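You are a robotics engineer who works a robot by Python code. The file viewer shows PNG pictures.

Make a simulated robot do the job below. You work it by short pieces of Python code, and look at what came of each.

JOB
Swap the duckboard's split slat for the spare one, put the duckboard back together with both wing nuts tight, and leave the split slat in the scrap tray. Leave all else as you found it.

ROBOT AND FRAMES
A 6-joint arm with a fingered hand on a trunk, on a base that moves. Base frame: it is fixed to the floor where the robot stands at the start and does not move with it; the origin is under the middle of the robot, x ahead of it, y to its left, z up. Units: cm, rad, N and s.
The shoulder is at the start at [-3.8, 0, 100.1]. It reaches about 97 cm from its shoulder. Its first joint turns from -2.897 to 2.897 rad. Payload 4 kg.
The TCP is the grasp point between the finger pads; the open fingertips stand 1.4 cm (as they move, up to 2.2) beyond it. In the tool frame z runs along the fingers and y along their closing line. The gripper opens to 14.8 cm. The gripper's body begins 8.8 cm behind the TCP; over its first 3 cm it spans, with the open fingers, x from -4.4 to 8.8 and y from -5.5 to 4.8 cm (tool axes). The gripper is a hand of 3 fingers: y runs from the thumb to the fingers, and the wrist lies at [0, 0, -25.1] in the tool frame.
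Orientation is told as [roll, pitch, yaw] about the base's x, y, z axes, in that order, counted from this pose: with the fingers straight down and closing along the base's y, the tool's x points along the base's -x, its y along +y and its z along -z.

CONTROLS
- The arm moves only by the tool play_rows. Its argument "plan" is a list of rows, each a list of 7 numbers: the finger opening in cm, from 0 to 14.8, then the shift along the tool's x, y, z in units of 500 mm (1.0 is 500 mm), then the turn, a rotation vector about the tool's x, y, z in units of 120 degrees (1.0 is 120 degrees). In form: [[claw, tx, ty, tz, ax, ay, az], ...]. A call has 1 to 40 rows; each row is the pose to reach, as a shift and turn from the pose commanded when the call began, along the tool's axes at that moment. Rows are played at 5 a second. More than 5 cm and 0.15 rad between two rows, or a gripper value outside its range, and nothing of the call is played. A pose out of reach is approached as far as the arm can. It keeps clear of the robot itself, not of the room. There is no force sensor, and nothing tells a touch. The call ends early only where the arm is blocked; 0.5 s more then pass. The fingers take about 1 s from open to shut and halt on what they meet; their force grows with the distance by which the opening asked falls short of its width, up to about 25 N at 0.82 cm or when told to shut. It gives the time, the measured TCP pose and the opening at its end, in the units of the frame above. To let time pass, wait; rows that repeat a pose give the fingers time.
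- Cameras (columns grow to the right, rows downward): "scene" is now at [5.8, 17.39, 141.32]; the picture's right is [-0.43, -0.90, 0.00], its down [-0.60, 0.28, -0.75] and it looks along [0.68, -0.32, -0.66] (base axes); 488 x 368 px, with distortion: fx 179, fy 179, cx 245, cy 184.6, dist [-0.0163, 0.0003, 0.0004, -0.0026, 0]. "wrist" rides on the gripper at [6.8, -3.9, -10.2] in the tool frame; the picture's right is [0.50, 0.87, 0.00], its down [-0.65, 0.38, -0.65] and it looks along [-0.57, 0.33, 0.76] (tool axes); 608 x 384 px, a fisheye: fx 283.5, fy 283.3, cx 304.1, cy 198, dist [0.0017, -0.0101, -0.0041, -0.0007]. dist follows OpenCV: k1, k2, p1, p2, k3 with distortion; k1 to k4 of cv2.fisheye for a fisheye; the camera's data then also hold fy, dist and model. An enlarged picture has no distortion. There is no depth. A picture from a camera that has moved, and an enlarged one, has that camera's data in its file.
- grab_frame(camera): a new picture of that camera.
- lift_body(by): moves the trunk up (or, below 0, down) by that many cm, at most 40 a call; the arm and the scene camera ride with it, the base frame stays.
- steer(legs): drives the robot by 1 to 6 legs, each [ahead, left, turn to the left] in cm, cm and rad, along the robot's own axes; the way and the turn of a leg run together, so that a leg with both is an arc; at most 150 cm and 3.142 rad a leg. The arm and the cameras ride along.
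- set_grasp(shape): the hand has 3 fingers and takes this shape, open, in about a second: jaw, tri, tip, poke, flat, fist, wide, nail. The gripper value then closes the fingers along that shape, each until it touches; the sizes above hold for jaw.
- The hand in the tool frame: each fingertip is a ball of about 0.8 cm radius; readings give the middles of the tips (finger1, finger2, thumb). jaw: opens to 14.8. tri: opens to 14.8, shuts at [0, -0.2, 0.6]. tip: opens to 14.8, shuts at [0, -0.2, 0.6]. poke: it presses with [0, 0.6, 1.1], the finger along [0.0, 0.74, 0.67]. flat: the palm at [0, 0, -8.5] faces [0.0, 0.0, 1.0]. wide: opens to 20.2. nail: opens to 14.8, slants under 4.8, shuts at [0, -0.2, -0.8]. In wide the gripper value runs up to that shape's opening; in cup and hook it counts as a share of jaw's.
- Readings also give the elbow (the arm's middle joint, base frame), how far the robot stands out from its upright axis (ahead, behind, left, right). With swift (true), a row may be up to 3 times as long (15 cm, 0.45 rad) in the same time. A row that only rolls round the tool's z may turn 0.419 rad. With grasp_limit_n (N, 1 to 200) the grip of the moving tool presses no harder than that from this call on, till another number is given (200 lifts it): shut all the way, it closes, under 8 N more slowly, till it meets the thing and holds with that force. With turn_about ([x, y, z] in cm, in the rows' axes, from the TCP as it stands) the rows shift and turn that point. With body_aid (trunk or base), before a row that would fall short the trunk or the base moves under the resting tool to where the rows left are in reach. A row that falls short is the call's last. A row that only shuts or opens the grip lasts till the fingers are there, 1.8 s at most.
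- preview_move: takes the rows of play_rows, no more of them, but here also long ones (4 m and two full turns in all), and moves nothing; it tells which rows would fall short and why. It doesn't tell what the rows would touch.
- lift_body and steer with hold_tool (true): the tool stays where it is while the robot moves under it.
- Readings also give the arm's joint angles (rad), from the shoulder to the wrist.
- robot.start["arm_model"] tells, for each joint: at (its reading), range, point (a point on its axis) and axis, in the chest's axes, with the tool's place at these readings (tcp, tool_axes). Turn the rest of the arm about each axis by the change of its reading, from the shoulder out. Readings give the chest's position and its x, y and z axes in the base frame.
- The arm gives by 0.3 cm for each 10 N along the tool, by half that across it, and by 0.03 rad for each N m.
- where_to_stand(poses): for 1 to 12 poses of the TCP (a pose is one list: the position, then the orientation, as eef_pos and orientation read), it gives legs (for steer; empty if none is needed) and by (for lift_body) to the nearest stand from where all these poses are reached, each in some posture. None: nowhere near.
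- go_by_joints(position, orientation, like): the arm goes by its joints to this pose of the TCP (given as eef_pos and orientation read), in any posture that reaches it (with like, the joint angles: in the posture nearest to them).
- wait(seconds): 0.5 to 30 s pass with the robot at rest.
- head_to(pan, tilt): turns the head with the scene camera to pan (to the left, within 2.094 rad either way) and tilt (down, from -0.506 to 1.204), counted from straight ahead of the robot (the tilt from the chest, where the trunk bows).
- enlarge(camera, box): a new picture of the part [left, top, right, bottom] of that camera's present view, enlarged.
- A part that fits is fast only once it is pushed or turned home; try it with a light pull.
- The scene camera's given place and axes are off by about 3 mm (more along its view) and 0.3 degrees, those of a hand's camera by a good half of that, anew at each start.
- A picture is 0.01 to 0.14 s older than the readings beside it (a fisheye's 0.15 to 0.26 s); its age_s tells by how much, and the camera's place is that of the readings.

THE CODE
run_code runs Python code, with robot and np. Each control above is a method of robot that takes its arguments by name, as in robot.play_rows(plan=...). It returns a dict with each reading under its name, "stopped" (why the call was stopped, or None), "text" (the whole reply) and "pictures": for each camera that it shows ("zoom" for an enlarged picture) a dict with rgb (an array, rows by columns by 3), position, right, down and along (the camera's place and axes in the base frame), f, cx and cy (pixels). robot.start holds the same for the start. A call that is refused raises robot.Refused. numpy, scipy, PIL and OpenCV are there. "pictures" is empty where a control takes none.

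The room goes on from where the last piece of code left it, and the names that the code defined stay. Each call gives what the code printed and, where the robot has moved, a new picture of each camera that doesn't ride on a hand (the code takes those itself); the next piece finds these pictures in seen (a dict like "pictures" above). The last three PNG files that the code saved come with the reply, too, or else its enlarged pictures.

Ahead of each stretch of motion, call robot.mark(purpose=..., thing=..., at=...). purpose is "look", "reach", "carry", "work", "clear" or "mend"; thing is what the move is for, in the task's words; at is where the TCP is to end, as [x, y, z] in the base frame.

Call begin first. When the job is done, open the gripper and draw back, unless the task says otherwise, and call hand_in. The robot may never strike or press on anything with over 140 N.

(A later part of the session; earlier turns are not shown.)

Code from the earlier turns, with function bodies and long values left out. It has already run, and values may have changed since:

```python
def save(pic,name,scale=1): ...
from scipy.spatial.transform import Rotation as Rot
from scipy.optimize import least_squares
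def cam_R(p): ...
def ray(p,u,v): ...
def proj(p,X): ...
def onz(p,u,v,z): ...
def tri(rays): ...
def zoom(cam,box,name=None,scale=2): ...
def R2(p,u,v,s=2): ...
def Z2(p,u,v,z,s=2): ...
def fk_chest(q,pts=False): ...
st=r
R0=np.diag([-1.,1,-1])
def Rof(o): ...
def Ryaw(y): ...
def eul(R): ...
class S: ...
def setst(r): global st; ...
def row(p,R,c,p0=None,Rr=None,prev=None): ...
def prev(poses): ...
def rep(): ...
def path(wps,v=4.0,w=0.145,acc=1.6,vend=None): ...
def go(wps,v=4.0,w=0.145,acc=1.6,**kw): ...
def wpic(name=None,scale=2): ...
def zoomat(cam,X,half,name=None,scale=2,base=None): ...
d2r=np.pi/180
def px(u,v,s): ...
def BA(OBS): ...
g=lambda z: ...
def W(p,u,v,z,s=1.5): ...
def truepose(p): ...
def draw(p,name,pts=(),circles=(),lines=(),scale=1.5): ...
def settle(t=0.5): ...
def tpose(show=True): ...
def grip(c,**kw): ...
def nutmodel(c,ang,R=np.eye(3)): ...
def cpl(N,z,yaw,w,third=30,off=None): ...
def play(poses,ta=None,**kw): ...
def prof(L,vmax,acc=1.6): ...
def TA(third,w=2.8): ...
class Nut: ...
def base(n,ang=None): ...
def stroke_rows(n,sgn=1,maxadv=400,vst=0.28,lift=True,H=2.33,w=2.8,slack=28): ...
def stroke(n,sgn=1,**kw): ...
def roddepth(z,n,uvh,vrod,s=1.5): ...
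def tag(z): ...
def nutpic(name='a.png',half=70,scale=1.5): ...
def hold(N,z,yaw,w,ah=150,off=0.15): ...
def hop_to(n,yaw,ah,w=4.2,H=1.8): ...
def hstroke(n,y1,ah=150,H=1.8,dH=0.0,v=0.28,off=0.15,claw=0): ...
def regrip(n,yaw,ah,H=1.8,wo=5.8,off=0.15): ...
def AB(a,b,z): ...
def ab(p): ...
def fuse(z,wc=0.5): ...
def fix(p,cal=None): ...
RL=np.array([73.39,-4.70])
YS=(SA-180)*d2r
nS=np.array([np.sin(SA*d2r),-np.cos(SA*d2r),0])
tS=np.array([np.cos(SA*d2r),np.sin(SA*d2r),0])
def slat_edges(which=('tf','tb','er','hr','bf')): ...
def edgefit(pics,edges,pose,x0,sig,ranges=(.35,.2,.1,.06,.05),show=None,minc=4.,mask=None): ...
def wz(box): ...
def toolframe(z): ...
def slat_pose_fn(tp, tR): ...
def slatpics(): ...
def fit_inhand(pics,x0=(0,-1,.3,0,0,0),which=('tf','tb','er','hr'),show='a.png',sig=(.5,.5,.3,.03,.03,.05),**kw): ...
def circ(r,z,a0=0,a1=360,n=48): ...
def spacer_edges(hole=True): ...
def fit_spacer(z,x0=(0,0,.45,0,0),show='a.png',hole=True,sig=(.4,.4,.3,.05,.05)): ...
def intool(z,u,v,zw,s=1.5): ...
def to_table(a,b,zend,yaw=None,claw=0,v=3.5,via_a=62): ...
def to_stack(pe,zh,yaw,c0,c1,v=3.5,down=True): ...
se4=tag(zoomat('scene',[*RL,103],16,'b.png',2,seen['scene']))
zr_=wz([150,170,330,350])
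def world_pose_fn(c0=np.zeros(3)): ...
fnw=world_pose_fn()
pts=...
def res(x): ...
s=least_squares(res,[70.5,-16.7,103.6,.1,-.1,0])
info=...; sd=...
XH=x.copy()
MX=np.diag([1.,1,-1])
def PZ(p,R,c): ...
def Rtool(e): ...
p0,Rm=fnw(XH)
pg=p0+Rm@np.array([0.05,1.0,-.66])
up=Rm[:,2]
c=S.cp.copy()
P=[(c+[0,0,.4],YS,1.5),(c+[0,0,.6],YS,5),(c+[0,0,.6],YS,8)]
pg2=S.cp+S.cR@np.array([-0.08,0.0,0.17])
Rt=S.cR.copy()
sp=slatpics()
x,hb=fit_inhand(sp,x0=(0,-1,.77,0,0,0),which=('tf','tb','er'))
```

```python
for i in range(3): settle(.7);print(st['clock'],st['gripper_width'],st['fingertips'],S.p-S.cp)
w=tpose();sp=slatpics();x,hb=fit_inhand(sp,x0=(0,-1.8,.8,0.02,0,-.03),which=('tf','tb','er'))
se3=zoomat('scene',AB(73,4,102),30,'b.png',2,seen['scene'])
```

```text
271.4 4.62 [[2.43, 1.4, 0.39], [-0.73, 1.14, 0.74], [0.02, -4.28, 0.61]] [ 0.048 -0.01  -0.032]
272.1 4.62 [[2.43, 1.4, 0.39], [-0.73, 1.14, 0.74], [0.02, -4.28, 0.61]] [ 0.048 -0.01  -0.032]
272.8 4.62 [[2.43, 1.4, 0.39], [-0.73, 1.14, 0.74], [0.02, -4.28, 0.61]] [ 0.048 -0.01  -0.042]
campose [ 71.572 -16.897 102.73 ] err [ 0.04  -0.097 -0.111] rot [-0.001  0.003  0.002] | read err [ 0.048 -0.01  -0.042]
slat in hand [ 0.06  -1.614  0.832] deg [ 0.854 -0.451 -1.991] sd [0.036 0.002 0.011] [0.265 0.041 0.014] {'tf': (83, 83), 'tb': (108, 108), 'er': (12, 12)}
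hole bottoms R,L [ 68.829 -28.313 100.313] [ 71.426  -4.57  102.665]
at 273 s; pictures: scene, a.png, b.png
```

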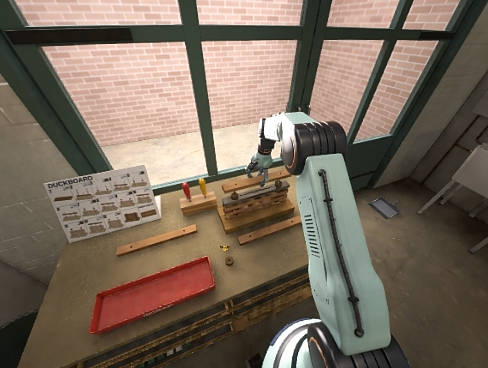

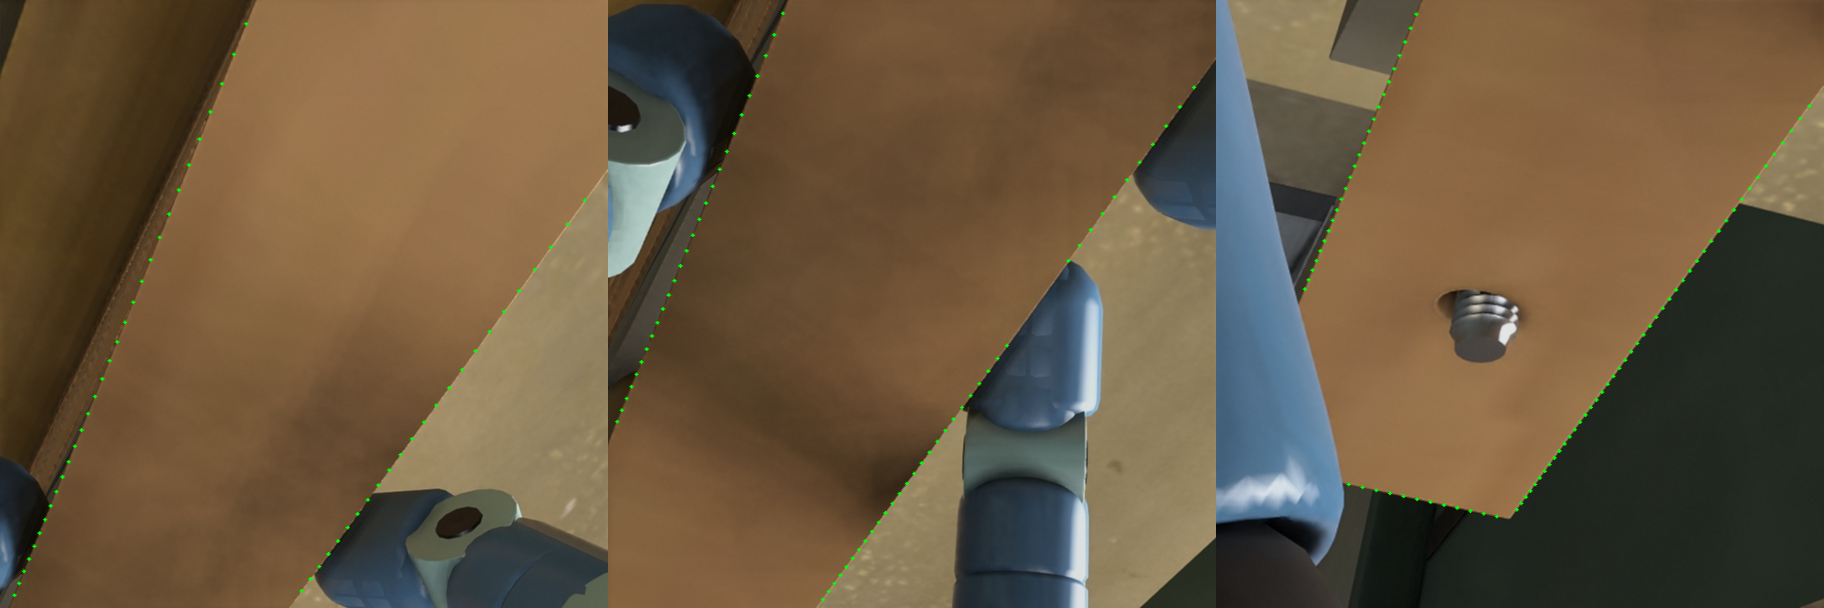

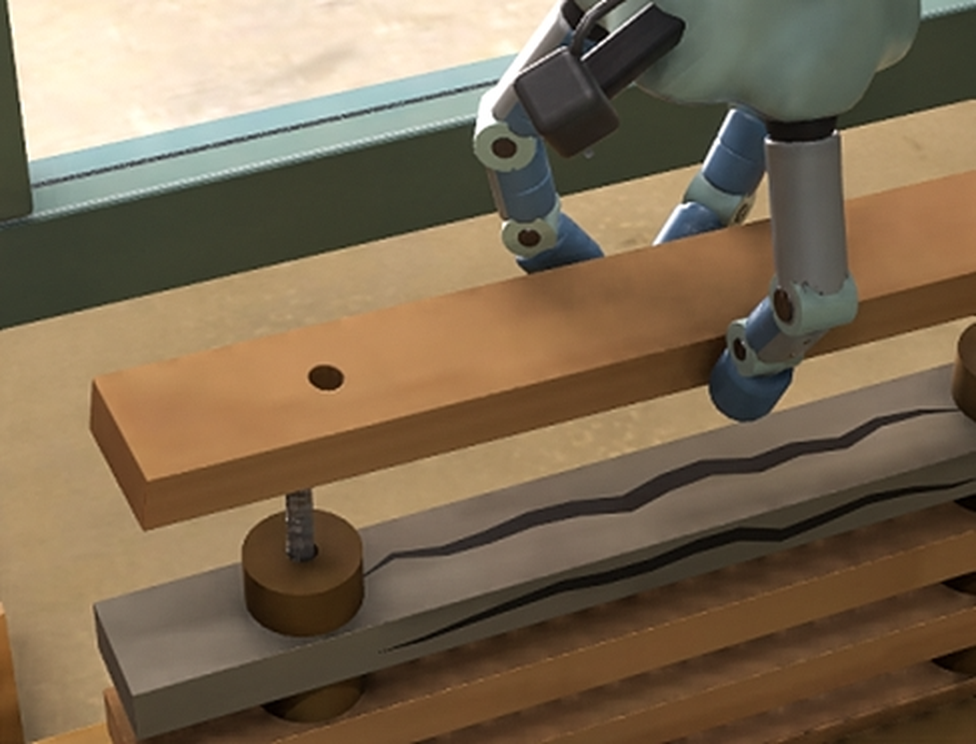

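```python
def slat_now(pics,x):
    tp,tR=toolframe(pics[0]);return slat_pose_fn(tp,tR)(x)
BS=np.stack([tS,nS,[0,0,1.]],1)
def slat_eul(Rm): return np.degrees(Rot.from_matrix(BS.T@Rm).as_euler('xyz'))
def slat_R(e): return BS@Rot.from_euler('xyz',np.radians(e)).as_matrix()
def carry_pose(now,des,base=None,claw=0):
    (p0,R0_),(p1,R1_)=now,des;cp,cR=base or (S.cp,S.cR);D=R1_@R0_.T
    return PZ(p1+D@(cp-p0),D@cR,claw)
now=slat_now(sp,x);e0=slat_eul(now[1]);hR=now[0]+now[1]@[-12,0,-1];print(now[0],e0,hR)
robot.mark(purpose='mend',thing='second slat',at=list(S.cp+[0,0,.7]))
P=[]
for f in (.15,.4,.65,.88,1):
    e=e0+f*(np.array([0,-3.6,e0[2]])-e0);Rm=slat_R(e);h=hR+f*(np.array([68.86,-28.42,hR[2]+1.1])-hR)
    P.append(carry_pose(now,(h-Rm@[-12,0,-1],Rm)))
play(P);rep();settle();rep()
w=tpose();sp=slatpics();x,hb=fit_inhand(sp,x0=x,which=('tf','tb','er'));now=slat_now(sp,x);print(slat_eul(now[1]))
se3=zoomat('scene',AB(73,4,102),30,'b.png',2,seen['scene'])
```

```text
[ 69.885 -16.611 103.467] [ 6.39  -5.622 -4.508] [ 68.708 -28.397 101.302]
t=274.1 cmd [ 71.722 -16.769 103.349] yaw -98.3 | err [ 0.028 -0.041 -0.189] rot [-0.002 -0.007 -0.002] | w 4.62 tips [[2.43, 1.4, 0.39], [-0.58, 0.94, 0.62], [0.02, -4.28, 0.61]] q [0.286, 0.792, 0.0, 1.012, 0.082, 1.264, -0.288]
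t=274.6 cmd [ 71.722 -16.769 103.349] yaw -98.3 | err [ 0.018 -0.031 -0.189] rot [-0.002 -0.007 -0.002] | w 4.62 tips [[2.43, 1.4, 0.39], [-0.58, 0.94, 0.62], [0.02, -4.28, 0.61]] q [0.286, 0.792, 0.0, 1.012, 0.082, 1.264, -0.288]
campose [ 71.796 -16.826 103.305] err [ 0.073 -0.057 -0.044] rot [-0.003 -0.003 -0.001] | read err [ 0.018 -0.031 -0.189]
slat in hand [ 0.054 -1.695  0.637] deg [ 0.717  0.292 -2.048] sd [0.5   0.018 0.058] [1.726 0.098 0.015] {'tf': (57, 61), 'tb': (24, 44), 'er': (0, 0)}
hole bottoms R,L [ 68.801 -28.353 101.408] [ 71.414  -4.524 102.57 ]
[ 0.134 -2.776 -4.492]
at 275 s; pictures: scene, a.png, b.png
```

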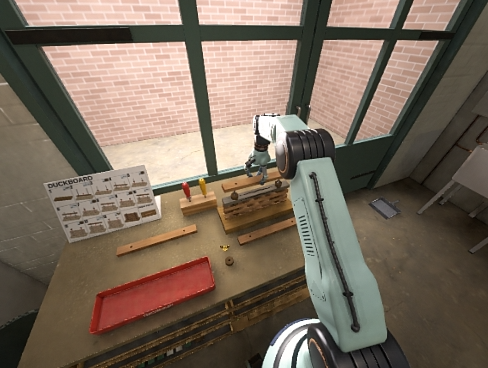

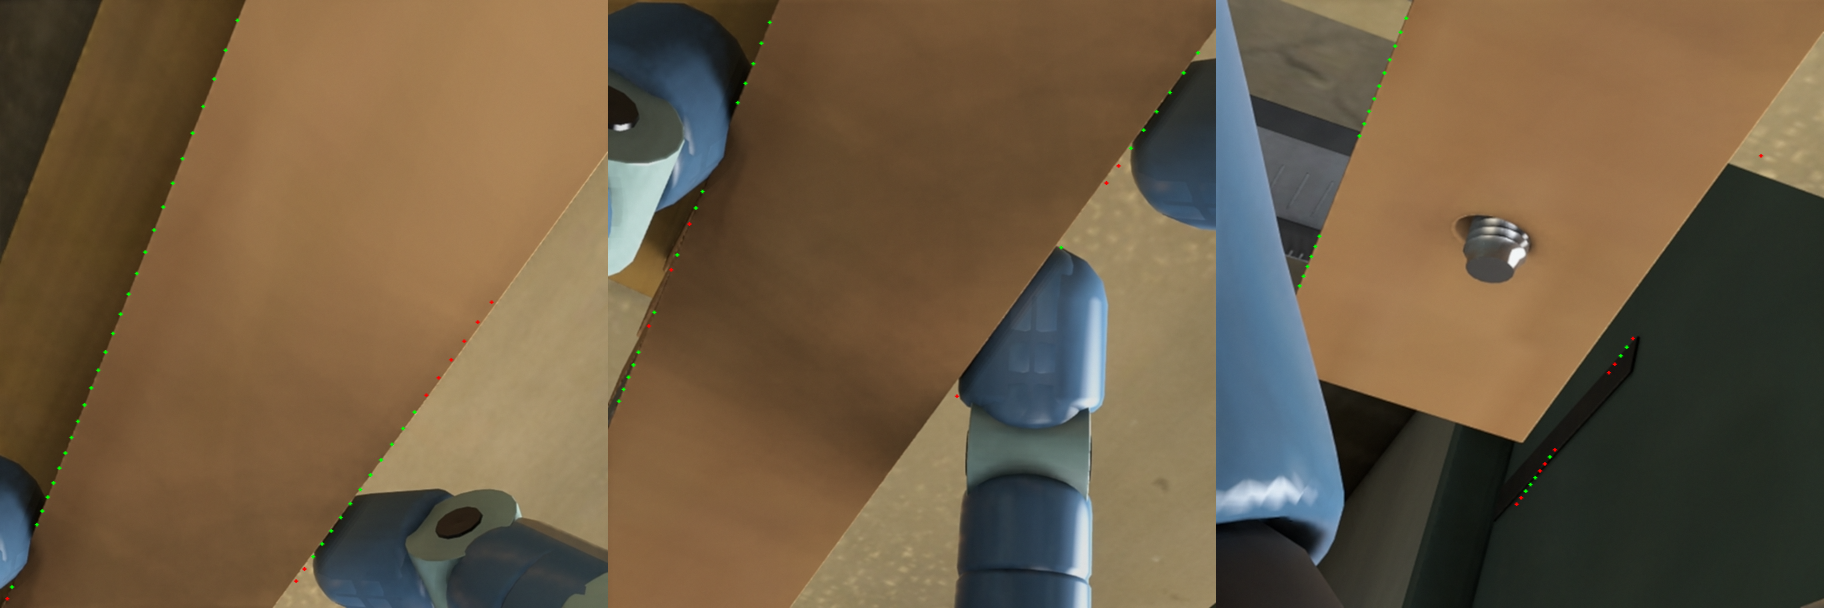

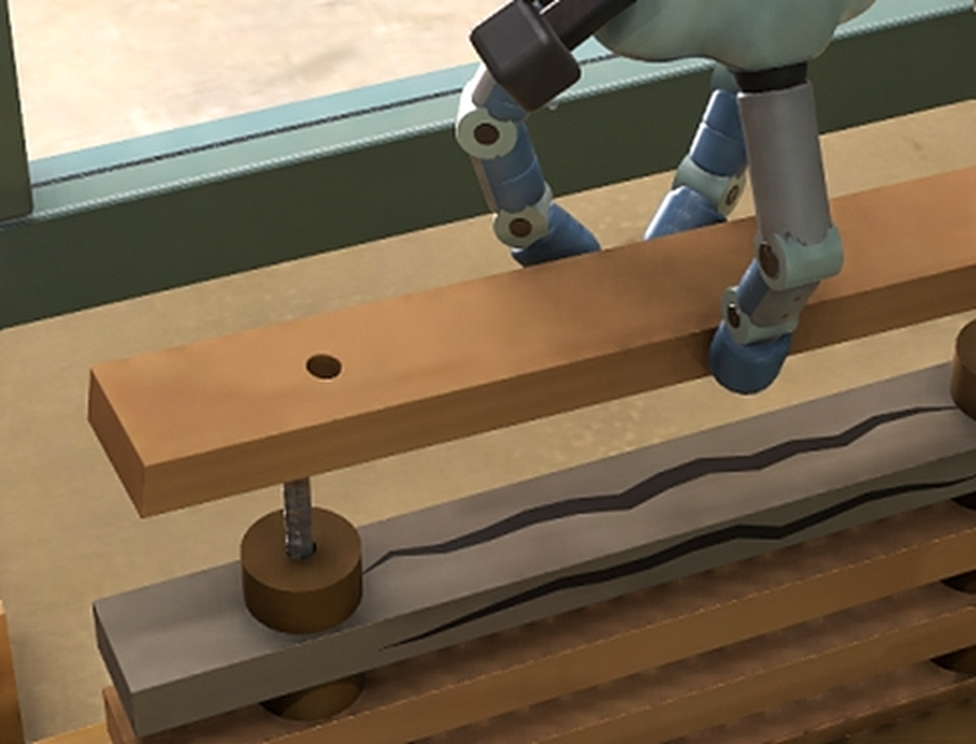

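```python
se4=zoomat('scene',[*RL,103],16,None,2,seen['scene'])
x,sd,info=edgefit(sp+[se4],slat_edges(('tf','tb','er','el','hl')),fnw,(69.85,-16.6,103.65,6*d2r,-6.3*d2r,-4.5*d2r),(.3,.3,.3,.08,.03,.03),show='a.png',ranges=(.3,.2,.1,.06))
p0,Rm=fnw(x);print(x[:3],np.degrees(x[3:]),sd,info)
for s_ in (-1,1): print('hole top',p0+Rm@[12*s_,0,0],'bottom',p0+Rm@[12*s_,0,-2])
zh_=tag(zoomat('wrist',[68.8,-28.4,102.5],16,'b.png',1.5))
print('rod tip',W(sp[2],1490-1216,268,102.84,1))
sall=zoomat('scene',AB(72,-3,92),48,'c.png',2,seen['scene'])
```

```text
[ 70.073 -16.626 103.59 ] [ 4.606 -5.839 -4.451] [0.002 0.005 0.003 0.002 0.    0.   ] {'tf': (110, 115), 'tb': (164, 178), 'er': (16, 16), 'el': (19, 19), 'hl': (28, 28)}
hole top [ 68.763 -28.492 102.369] bottom [ 68.945 -28.308 100.386]
hole top [ 71.383  -4.76  104.811] bottom [ 71.565  -4.576 102.828]
rod tip [ 68.853 -28.499 102.84 ]
at 275 s; pictures: b.png, c.png
```

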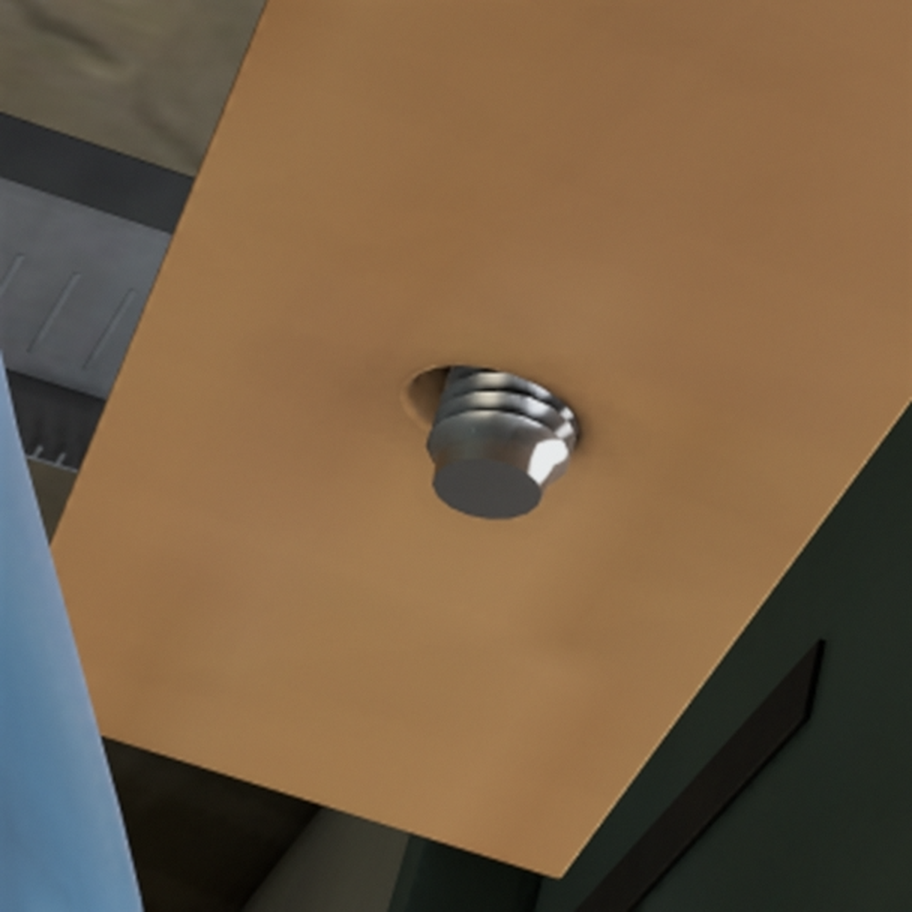

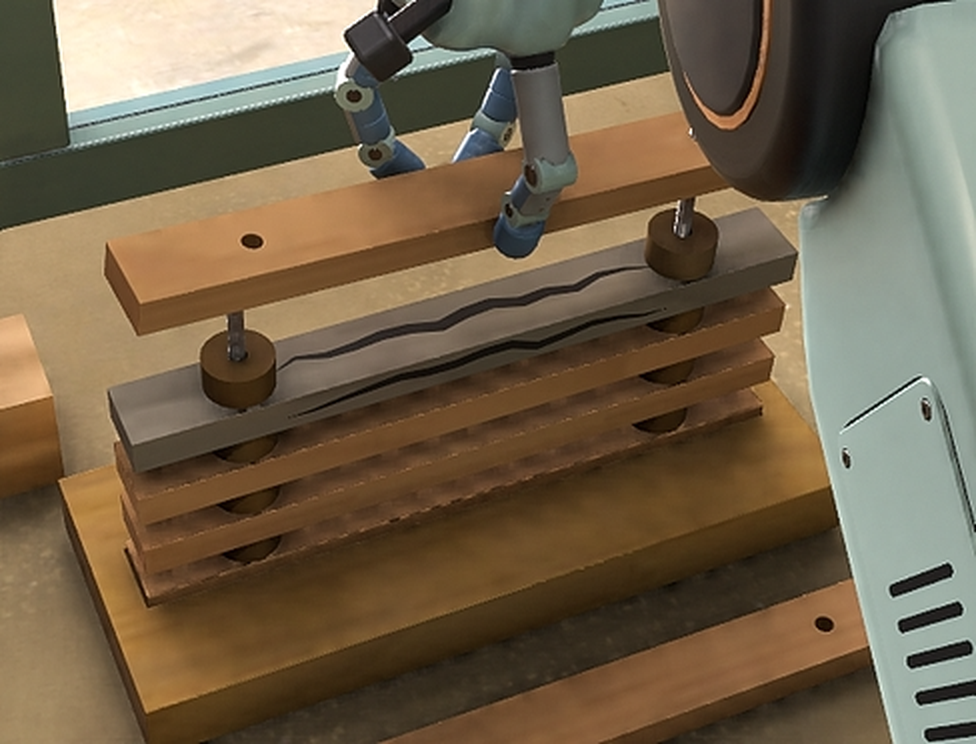

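```python
XH=x.copy();now=fnw(XH);e0=np.degrees(XH[3:]);hR=now[0]+now[1]@[-12,0,-1]
RL=np.array([73.45,-4.85]);RR=np.array([68.88,-28.42])
robot.mark(purpose='mend',thing='second slat',at=list(S.cp+[.9,-.2,.05]))
P=[]
for f in (.08,.25,.45,.65,.85,.97,1):
    e=e0+f*(np.array([e0[0],e0[1]-.25,-0.2])-e0);Rm=slat_R(e)
    P.append(carry_pose(now,(hR-Rm@[-12,0,-1],Rm)))
play(P);rep();settle();rep()
def fit_world(x0,show='a.png',extra=(),which=('tf','tb','er','el','hl'),ranges=(.3,.2,.1,.06)):
    global sp,se4
    w=tpose(False);sp=slatpics();se4=zoomat('scene',fnw(x0)[0]+fnw(x0)[1]@[13.5,0,-.5],17,'b.png',2,robot.grab_frame(camera='scene')['pictures']['scene'])
    x,sd,info=edgefit(sp+[se4],slat_edges(which),fnw,x0,(.3,.3,.3,.08,.03,.03),show=show,ranges=ranges)
    p0,Rm=fnw(x);print('slat',x[:3],np.degrees(x[3:]),info)
    for s_ in (-1,1): print(' hole top',p0+Rm@[12*s_,0,0],'bottom',p0+Rm@[12*s_,0,-2])
    return x
XH=fit_world(np.r_[hR-Rm@[-12,0,-1],np.radians(e)])
```

```text
t=276.2 cmd [ 72.575 -17.022 103.401] yaw -102.5 | err [ 0.035  0.022 -0.191] rot [-0.    -0.003 -0.   ] | w 4.64 tips [[2.43, 1.4, 0.39], [-0.58, 0.94, 0.62], [0.02, -4.28, 0.61]] q [0.286, 0.827, 0.0, 0.944, 0.089, 1.299, -0.216]
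t=276.7 cmd [ 72.575 -17.022 103.401] yaw -102.5 | err [ 0.025  0.022 -0.191] rot [-0.001 -0.005 -0.001] | w 4.64 tips [[2.43, 1.4, 0.39], [-0.58, 0.94, 0.62], [0.02, -4.28, 0.61]] q [0.286, 0.827, 0.0, 0.944, 0.089, 1.297, -0.216]
slat [ 70.925 -16.715 103.622] [ 4.105 -5.929  0.075] {'tf': (107, 107), 'tb': (166, 170), 'er': (15, 15), 'el': (19, 19), 'hl': (26, 28)}
 hole top [ 68.684 -28.438 102.383] bottom [ 68.863 -28.263 100.399]
 hole top [ 73.167  -4.992 104.862] bottom [ 73.346  -4.816 102.878]
at 277 s; pictures: scene, b.png
```

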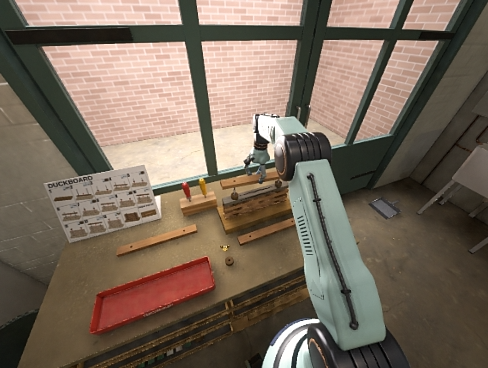

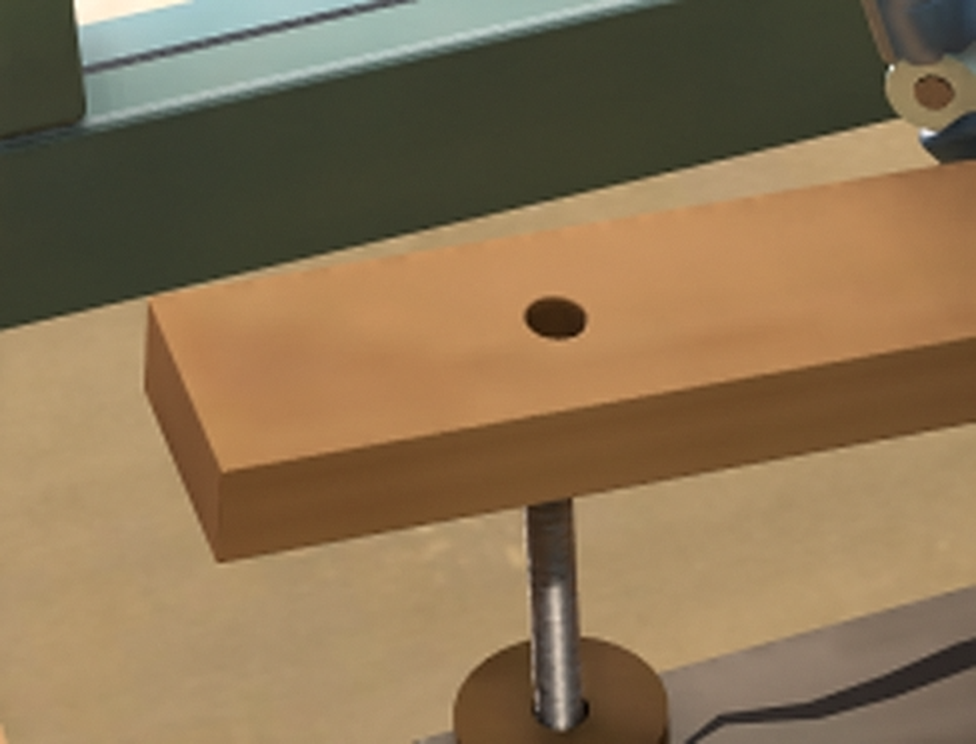

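```python
print(W(se4,561,714,96.2,2))
p0,Rm=fnw(XH)
draw(se4,'a.png',lines=[[[RL[0]+d*.49*.8,RL[1]+d*.87*.46,96.2],[RL[0]+d*.49*.8,RL[1]+d*.87*.46,102.8]] for d in (-1,1)],circles=[([*RL,102.84],.3,[0,0,1]),(p0+Rm@[12,0,-2],.48,Rm[:,2].copy()),([*RL,96.2],1.8,[0,0,1])],scale=2)
```

```text
[73.333 -4.767 96.2  ]
at 277 s; pictures: a.png
```

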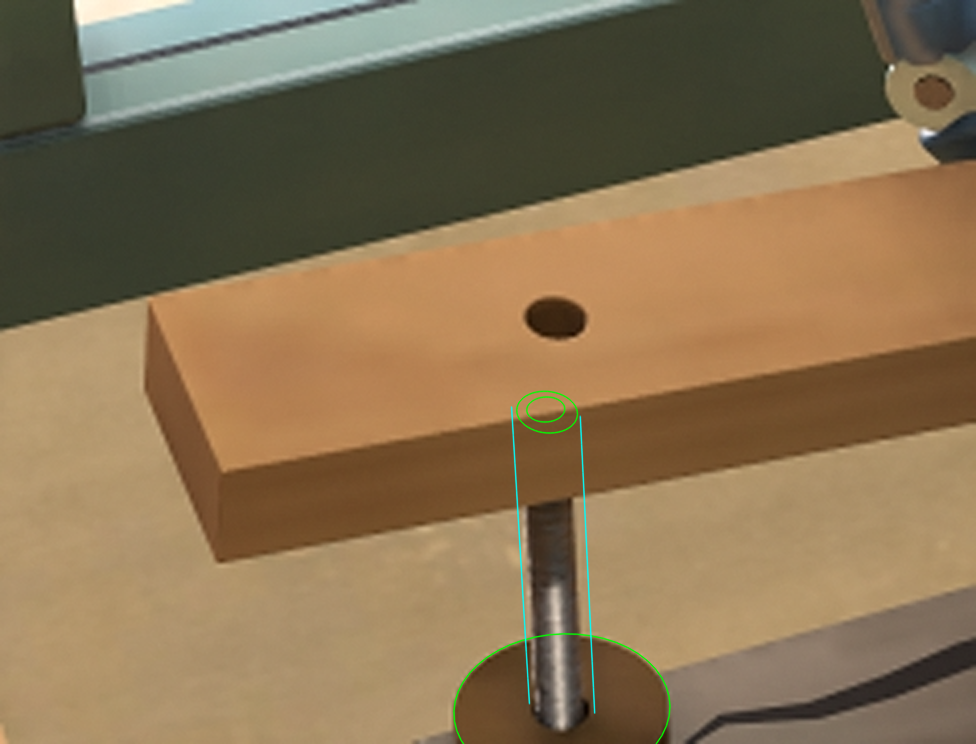

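```python
now=fnw(XH);e0=np.degrees(XH[3:]);hR=now[0]+now[1]@[-12,0,-1]
robot.mark(purpose='mend',thing='second slat',at=list(S.cp+[0,0,-1.2]))
P=[]
for f in (.05,.14,.26,.42,.6,.78,.93,1):
    e=e0+f*(np.array([2.5,0,0.0])-e0);Rm=slat_R(e)
    P.append(carry_pose(now,(hR+f*np.array([.08,-.04,0])-Rm@[-12,0,-1],Rm)))
play(P);rep();settle();rep()
XH=fit_world(np.r_[hR+[.08,-.04,0]-Rm@[-12,0,-1],np.radians(e)],which=('tf','tb','er','el'))
```

```text
t=278.5 cmd [ 72.688 -16.919 102.121] yaw -102.5 | err [ 0.022  0.139 -0.061] rot [ 0.002 -0.004  0.   ] | w 4.61 tips [[2.43, 1.4, 0.39], [-0.58, 0.94, 0.62], [0.02, -4.28, 0.61]] q [0.244, 0.843, 0.0, 0.946, -0.023, 1.285, -0.143]
t=279.0 cmd [ 72.688 -16.919 102.121] yaw -102.5 | err [ 0.012  0.129 -0.051] rot [ 0.002 -0.004  0.   ] | w 4.61 tips [[2.43, 1.4, 0.39], [-0.58, 0.94, 0.62], [0.02, -4.28, 0.61]] q [0.244, 0.843, 0.0, 0.946, -0.023, 1.285, -0.143]
slat [ 71.063 -16.528 102.423] [1.587 2.148 0.275] {'tf': (113, 113), 'tb': (160, 170), 'er': (12, 12), 'el': (19, 19)}
 hole top [ 68.77  -28.298 102.873] bottom [ 68.81  -28.382 100.875]
 hole top [ 73.357  -4.757 101.974] bottom [73.397 -4.841 99.976]
at 279 s; pictures: scene, b.png
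```

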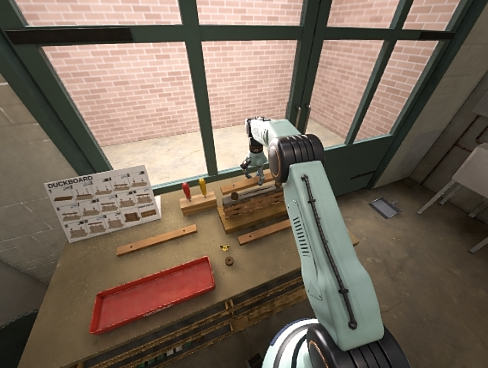

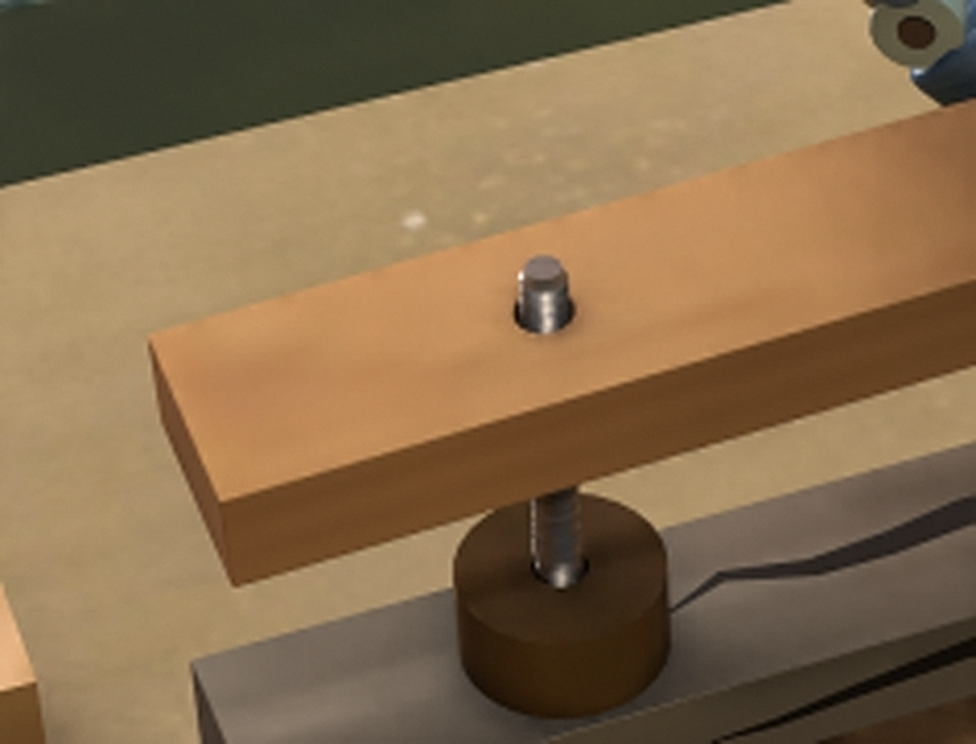

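```python
now=fnw(XH);e0=np.degrees(XH[3:]);CS=np.r_[(RR+RL)/2,0]
robot.mark(purpose='carry',thing='second slat',at=list(AB(50,-5,79.5)))
P=[];c1=np.array([71.13,-16.58,103.6])
for f,g_ in ((.2,.08),(.5,.22),(.8,.42),(1,.66),(1,.9),(1,1)):
    e=e0+f*(np.array([0,0,0.2])-e0);Rm=slat_R(e);c=now[0]+np.r_[f,f,g_]*(c1-now[0])
    P.append(carry_pose(now,(c,Rm)))
play(P);rep();settle();rep()
XH=fit_world(np.r_[c1,np.radians(e)],which=('tf','tb','er','el'))
```

```text
t=280.6 cmd [ 72.748 -16.957 103.249] yaw -102.3 | err [ 0.062 -0.073 -0.159] rot [-0.003 -0.001  0.001] | w 4.61 tips [[2.43, 1.4, 0.39], [-0.58, 0.94, 0.62], [0.02, -4.28, 0.61]] q [0.255, 0.878, 0.0, 0.85, 0.003, 1.382, -0.162]
t=281.1 cmd [ 72.748 -16.957 103.249] yaw -102.3 | err [ 0.052 -0.083 -0.129] rot [-0.003 -0.001  0.001] | w 4.61 tips [[2.43, 1.4, 0.39], [-0.58, 0.94, 0.62], [0.02, -4.28, 0.61]] q [0.255, 0.876, 0.0, 0.85, 0.003, 1.382, -0.162]
slat [ 71.123 -16.628 103.607] [-0.484  2.07   0.204] {'tf': (117, 117), 'tb': (118, 170), 'er': (10, 10), 'el': (19, 19)}
 hole top [ 68.844 -28.402 104.041] bottom [ 68.814 -28.47  102.042]
 hole top [ 73.402  -4.855 103.174] bottom [ 73.372  -4.922 101.175]
at 281 s; pictures: scene, b.png
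```

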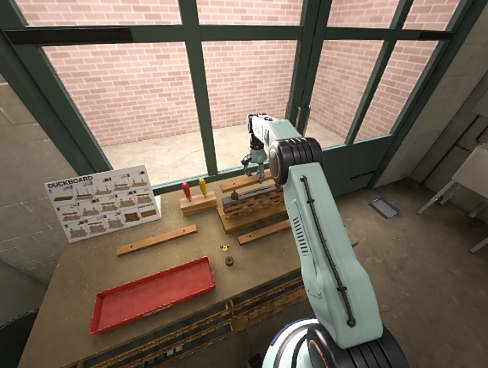

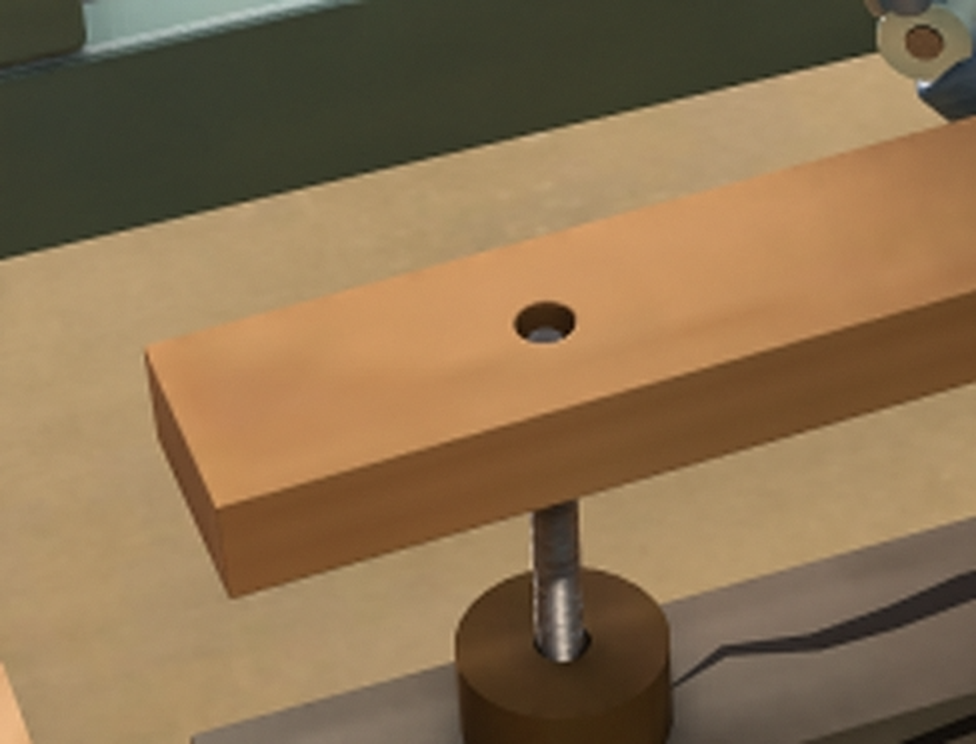

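```python
play([PZ(S.cp,S.cR,0)],grasp_limit_n=7);print(st['clock'],st['gripper_width'],st['fingertips'])
for i in range(3): settle(.7);print(st['clock'],st['gripper_width'],st['fingertips'],S.p-S.cp)
XH=fit_world(XH,which=('tf','tb','er','el'))
x,hb=fit_inhand(sp,x0=(0,-1.7,.8,0.0,.03,-.03),which=('tf','tb','er'))
```

```text
281.6 4.47 [[2.19, 1.31, 0.46], [-0.42, 0.91, 0.58], [0.02, -4.28, 0.61]]
282.3 4.48 [[2.13, 1.26, 0.31], [-0.43, 0.99, 0.45], [0.02, -4.28, 0.61]] [ 0.052 -0.083 -0.129]
283.0 4.48 [[2.13, 1.26, 0.31], [-0.43, 0.99, 0.45], [0.02, -4.28, 0.61]] [ 0.052 -0.083 -0.129]
283.7 4.48 [[2.13, 1.26, 0.31], [-0.43, 0.99, 0.45], [0.02, -4.28, 0.61]] [ 0.052 -0.083 -0.129]
slat [ 71.117 -16.58  103.549] [ 0.506  1.332 -0.193] {'tf': (120, 120), 'tb': (172, 172), 'er': (12, 12), 'el': (19, 19)}
 hole top [ 68.919 -28.374 103.828] bottom [ 68.928 -28.423 101.829]
 hole top [ 73.315  -4.787 103.27 ] bottom [ 73.324  -4.836 101.271]
slat in hand [ 0.048 -1.682  0.325] deg [ 0.964  0.764 -1.777] sd [0.052 0.002 0.089] [2.722 0.062 0.022] {'tf': (71, 71), 'tb': (122, 122), 'er': (3, 3)}
hole bottoms R,L [ 68.814 -28.447 101.915] [ 73.206  -4.859 101.379]
at 284 s; pictures: scene, b.png, a.png
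```

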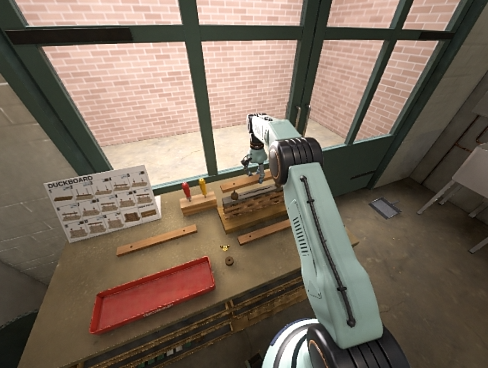

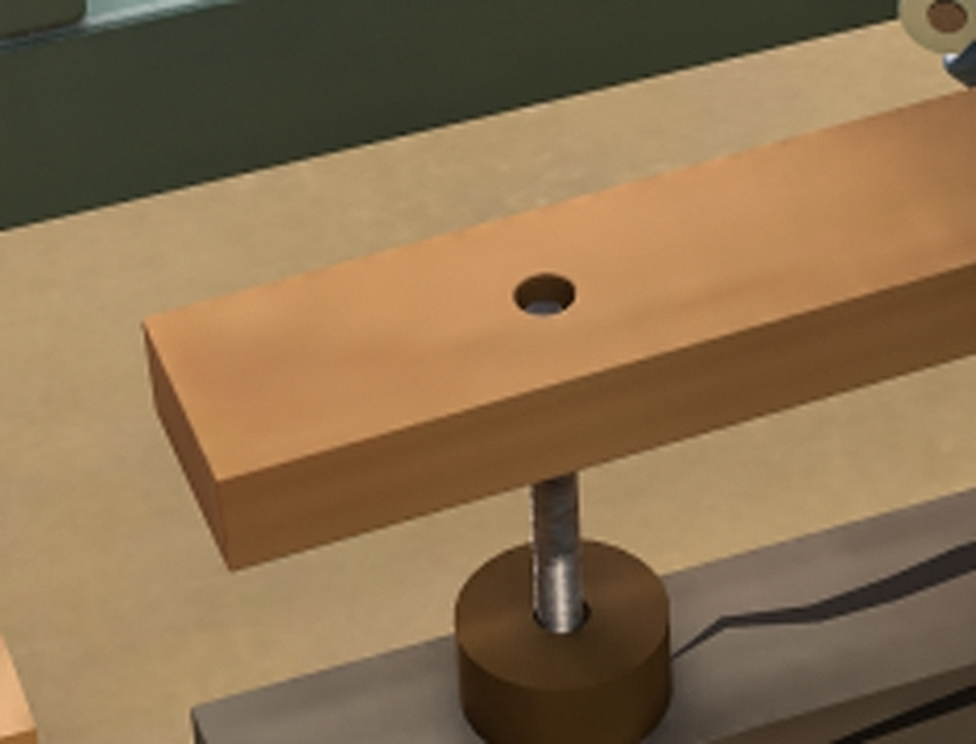

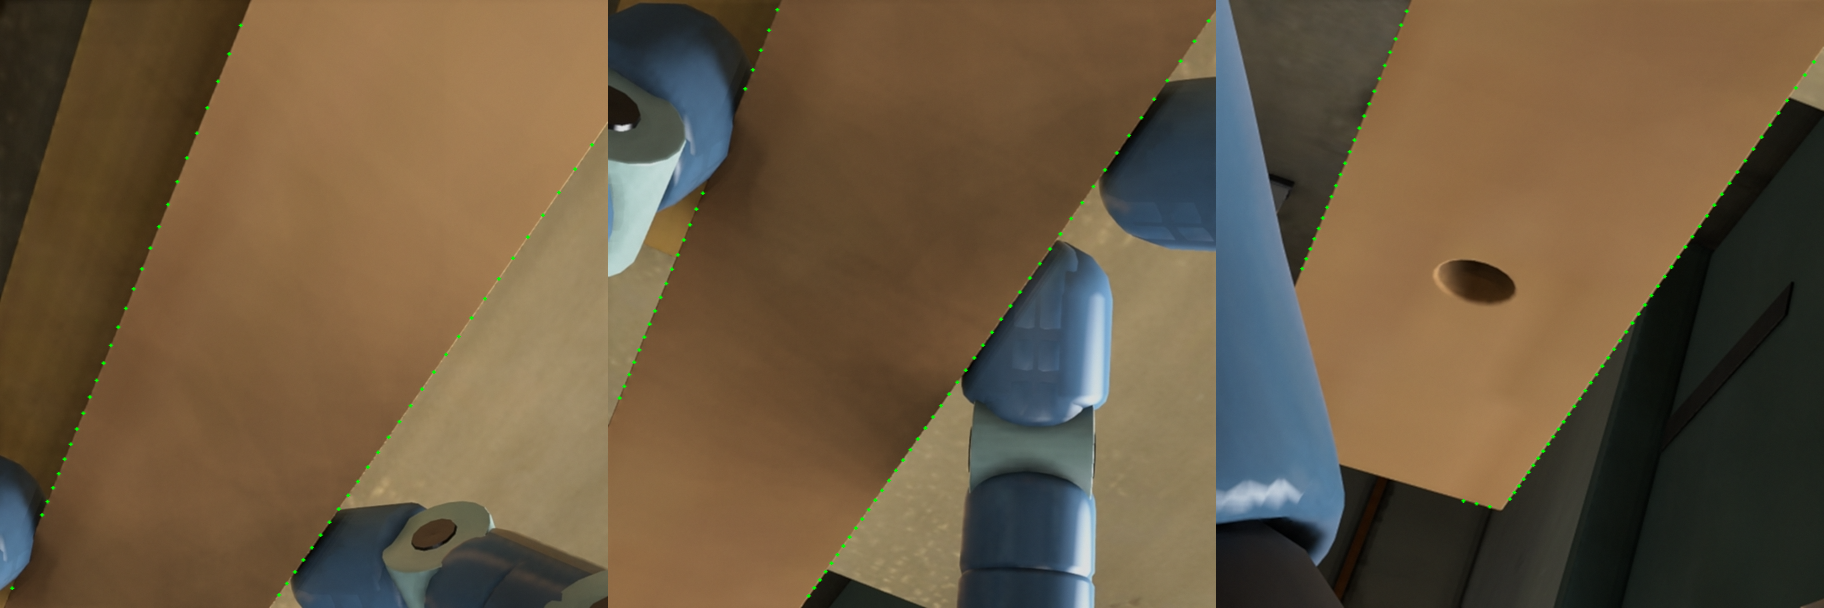

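```python
now=fnw(XH);e0=np.degrees(XH[3:])
P=[];c1=np.array([71.14,-16.6,104.45])
for f,g_ in ((.3,.1),(.7,.35),(1,.65),(1,.9),(1,1)):
    e=e0+f*(np.array([0,0,0.0])-e0);Rm=slat_R(e);c=now[0]+np.r_[f,f,g_]*(c1-now[0])
    P.append(carry_pose(now,(c,Rm)))
play(P);rep();settle();rep()
XH=fit_world(np.r_[c1,np.radians(e)],which=('tf','tb','er','el','hl','hr'))
```

```text
t=285.0 cmd [ 72.769 -16.975 104.134] yaw -102.4 | err [-0.119  0.125 -0.134] rot [ 0.001 -0.     0.   ] | w 4.48 tips [[2.13, 1.26, 0.31], [-0.43, 0.99, 0.45], [0.02, -4.28, 0.61]] q [0.264, 0.887, 0.0, 0.805, 0.03, 1.433, -0.176]
t=285.5 cmd [ 72.769 -16.975 104.134] yaw -102.4 | err [-0.119  0.125 -0.144] rot [0.001 0.001 0.   ] | w 4.48 tips [[2.13, 1.26, 0.31], [-0.43, 0.99, 0.45], [0.02, -4.28, 0.61]] q [0.264, 0.887, 0.0, 0.805, 0.03, 1.433, -0.176]
slat [ 71.084 -16.632 104.67 ] [ 0.08  -1.47  -0.087] {'tf': (44, 86), 'tb': (145, 172), 'er': (10, 10), 'el': (19, 19), 'hl': (26, 28), 'hr': (3, 5)}
 hole top [ 68.864 -28.421 104.362] bottom [ 68.877 -28.371 102.363]
 hole top [ 73.304  -4.844 104.978] bottom [ 73.316  -4.794 102.978]
at 286 s; pictures: scene, b.png
```

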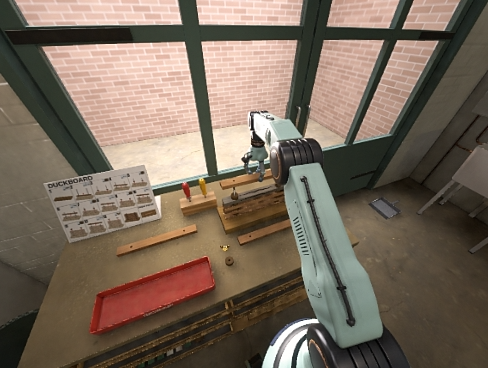

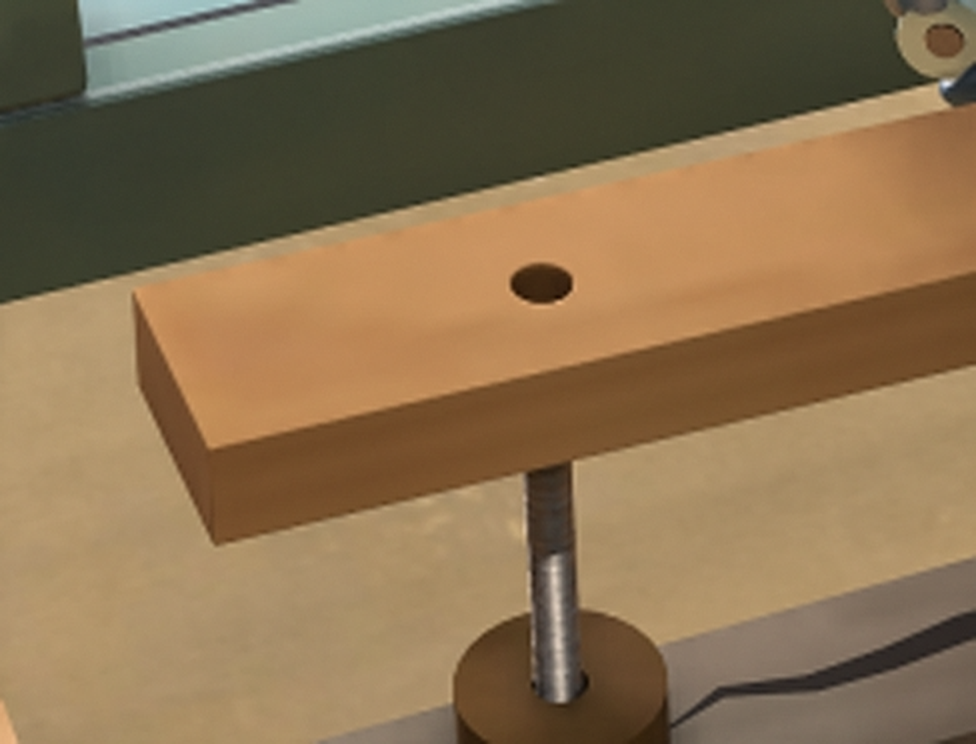

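```python
x,sd,info=edgefit(sp+[se4],slat_edges(('tf','tb','er','el','hl','hr')),fnw,XH+[0,0,-.15,0,0,0],(.3,.3,.3,.08,.03,.03),show=None,ranges=(.4,.3,.2,.1,.06));print(x[:3],np.degrees(x[3:]),info)
c=S.cp.copy();Rt=S.cR.copy()
play([PZ(c+[0,0,dz],Rt,0) for dz in (.2,.6,1.1,1.6,1.9,2.0)]);rep();settle();rep()
w=tpose();sp=slatpics();x,hb=fit_inhand(sp,x0=(0,-1.68,.33,0.0,0,-.03),ranges=(.5,.35,.2,.1,.06));print(slat_eul(slat_now(sp,x)[1]))
se3=zoomat('scene',AB(73,0,102),36,'b.png',2,seen['scene'])
```

```text
[ 71.131 -16.597 104.502] [ 0.327 -2.506 -0.48 ] {'tf': (127, 127), 'tb': (175, 176), 'er': (15, 15), 'el': (19, 19), 'hl': (28, 28), 'hr': (25, 28)}
t=287.0 cmd [ 72.769 -16.975 106.134] yaw -102.4 | err [-0.109 -0.195 -0.214] rot [ 0.002 -0.001  0.004] | w 4.46 tips [[2.13, 1.26, 0.31], [-0.32, 0.91, 0.46], [0.02, -4.28, 0.61]] q [0.267, 0.88, 0.0, 0.766, 0.03, 1.478, -0.18]
t=287.5 cmd [ 72.769 -16.975 106.134] yaw -102.4 | err [-0.109 -0.195 -0.224] rot [ 0.002 -0.001  0.004] | w 4.46 tips [[2.13, 1.26, 0.31], [-0.32, 0.91, 0.46], [0.02, -4.28, 0.61]] q [0.267, 0.88, 0.0, 0.766, 0.03, 1.478, -0.18]
campose [ 72.763 -17.094 105.988] err [-0.006 -0.12  -0.145] rot [-0.    -0.002  0.005] | read err [-0.109 -0.195 -0.224]
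slat in hand [ 0.181 -1.713  1.296] deg [-12.463  -3.664  -2.968] sd [0.132 0.012 0.068] [0.79  0.058 0.036] {'tf': (67, 67), 'tb': (34, 49), 'er': (1, 1), 'hr': (5, 7)}
hole bottoms R,L [ 68.604 -28.041 104.527] [ 72.775  -4.5   106.63 ]
[-16.738  -5.028  -0.703]
at 287 s; pictures: scene, a.png, b.png
```

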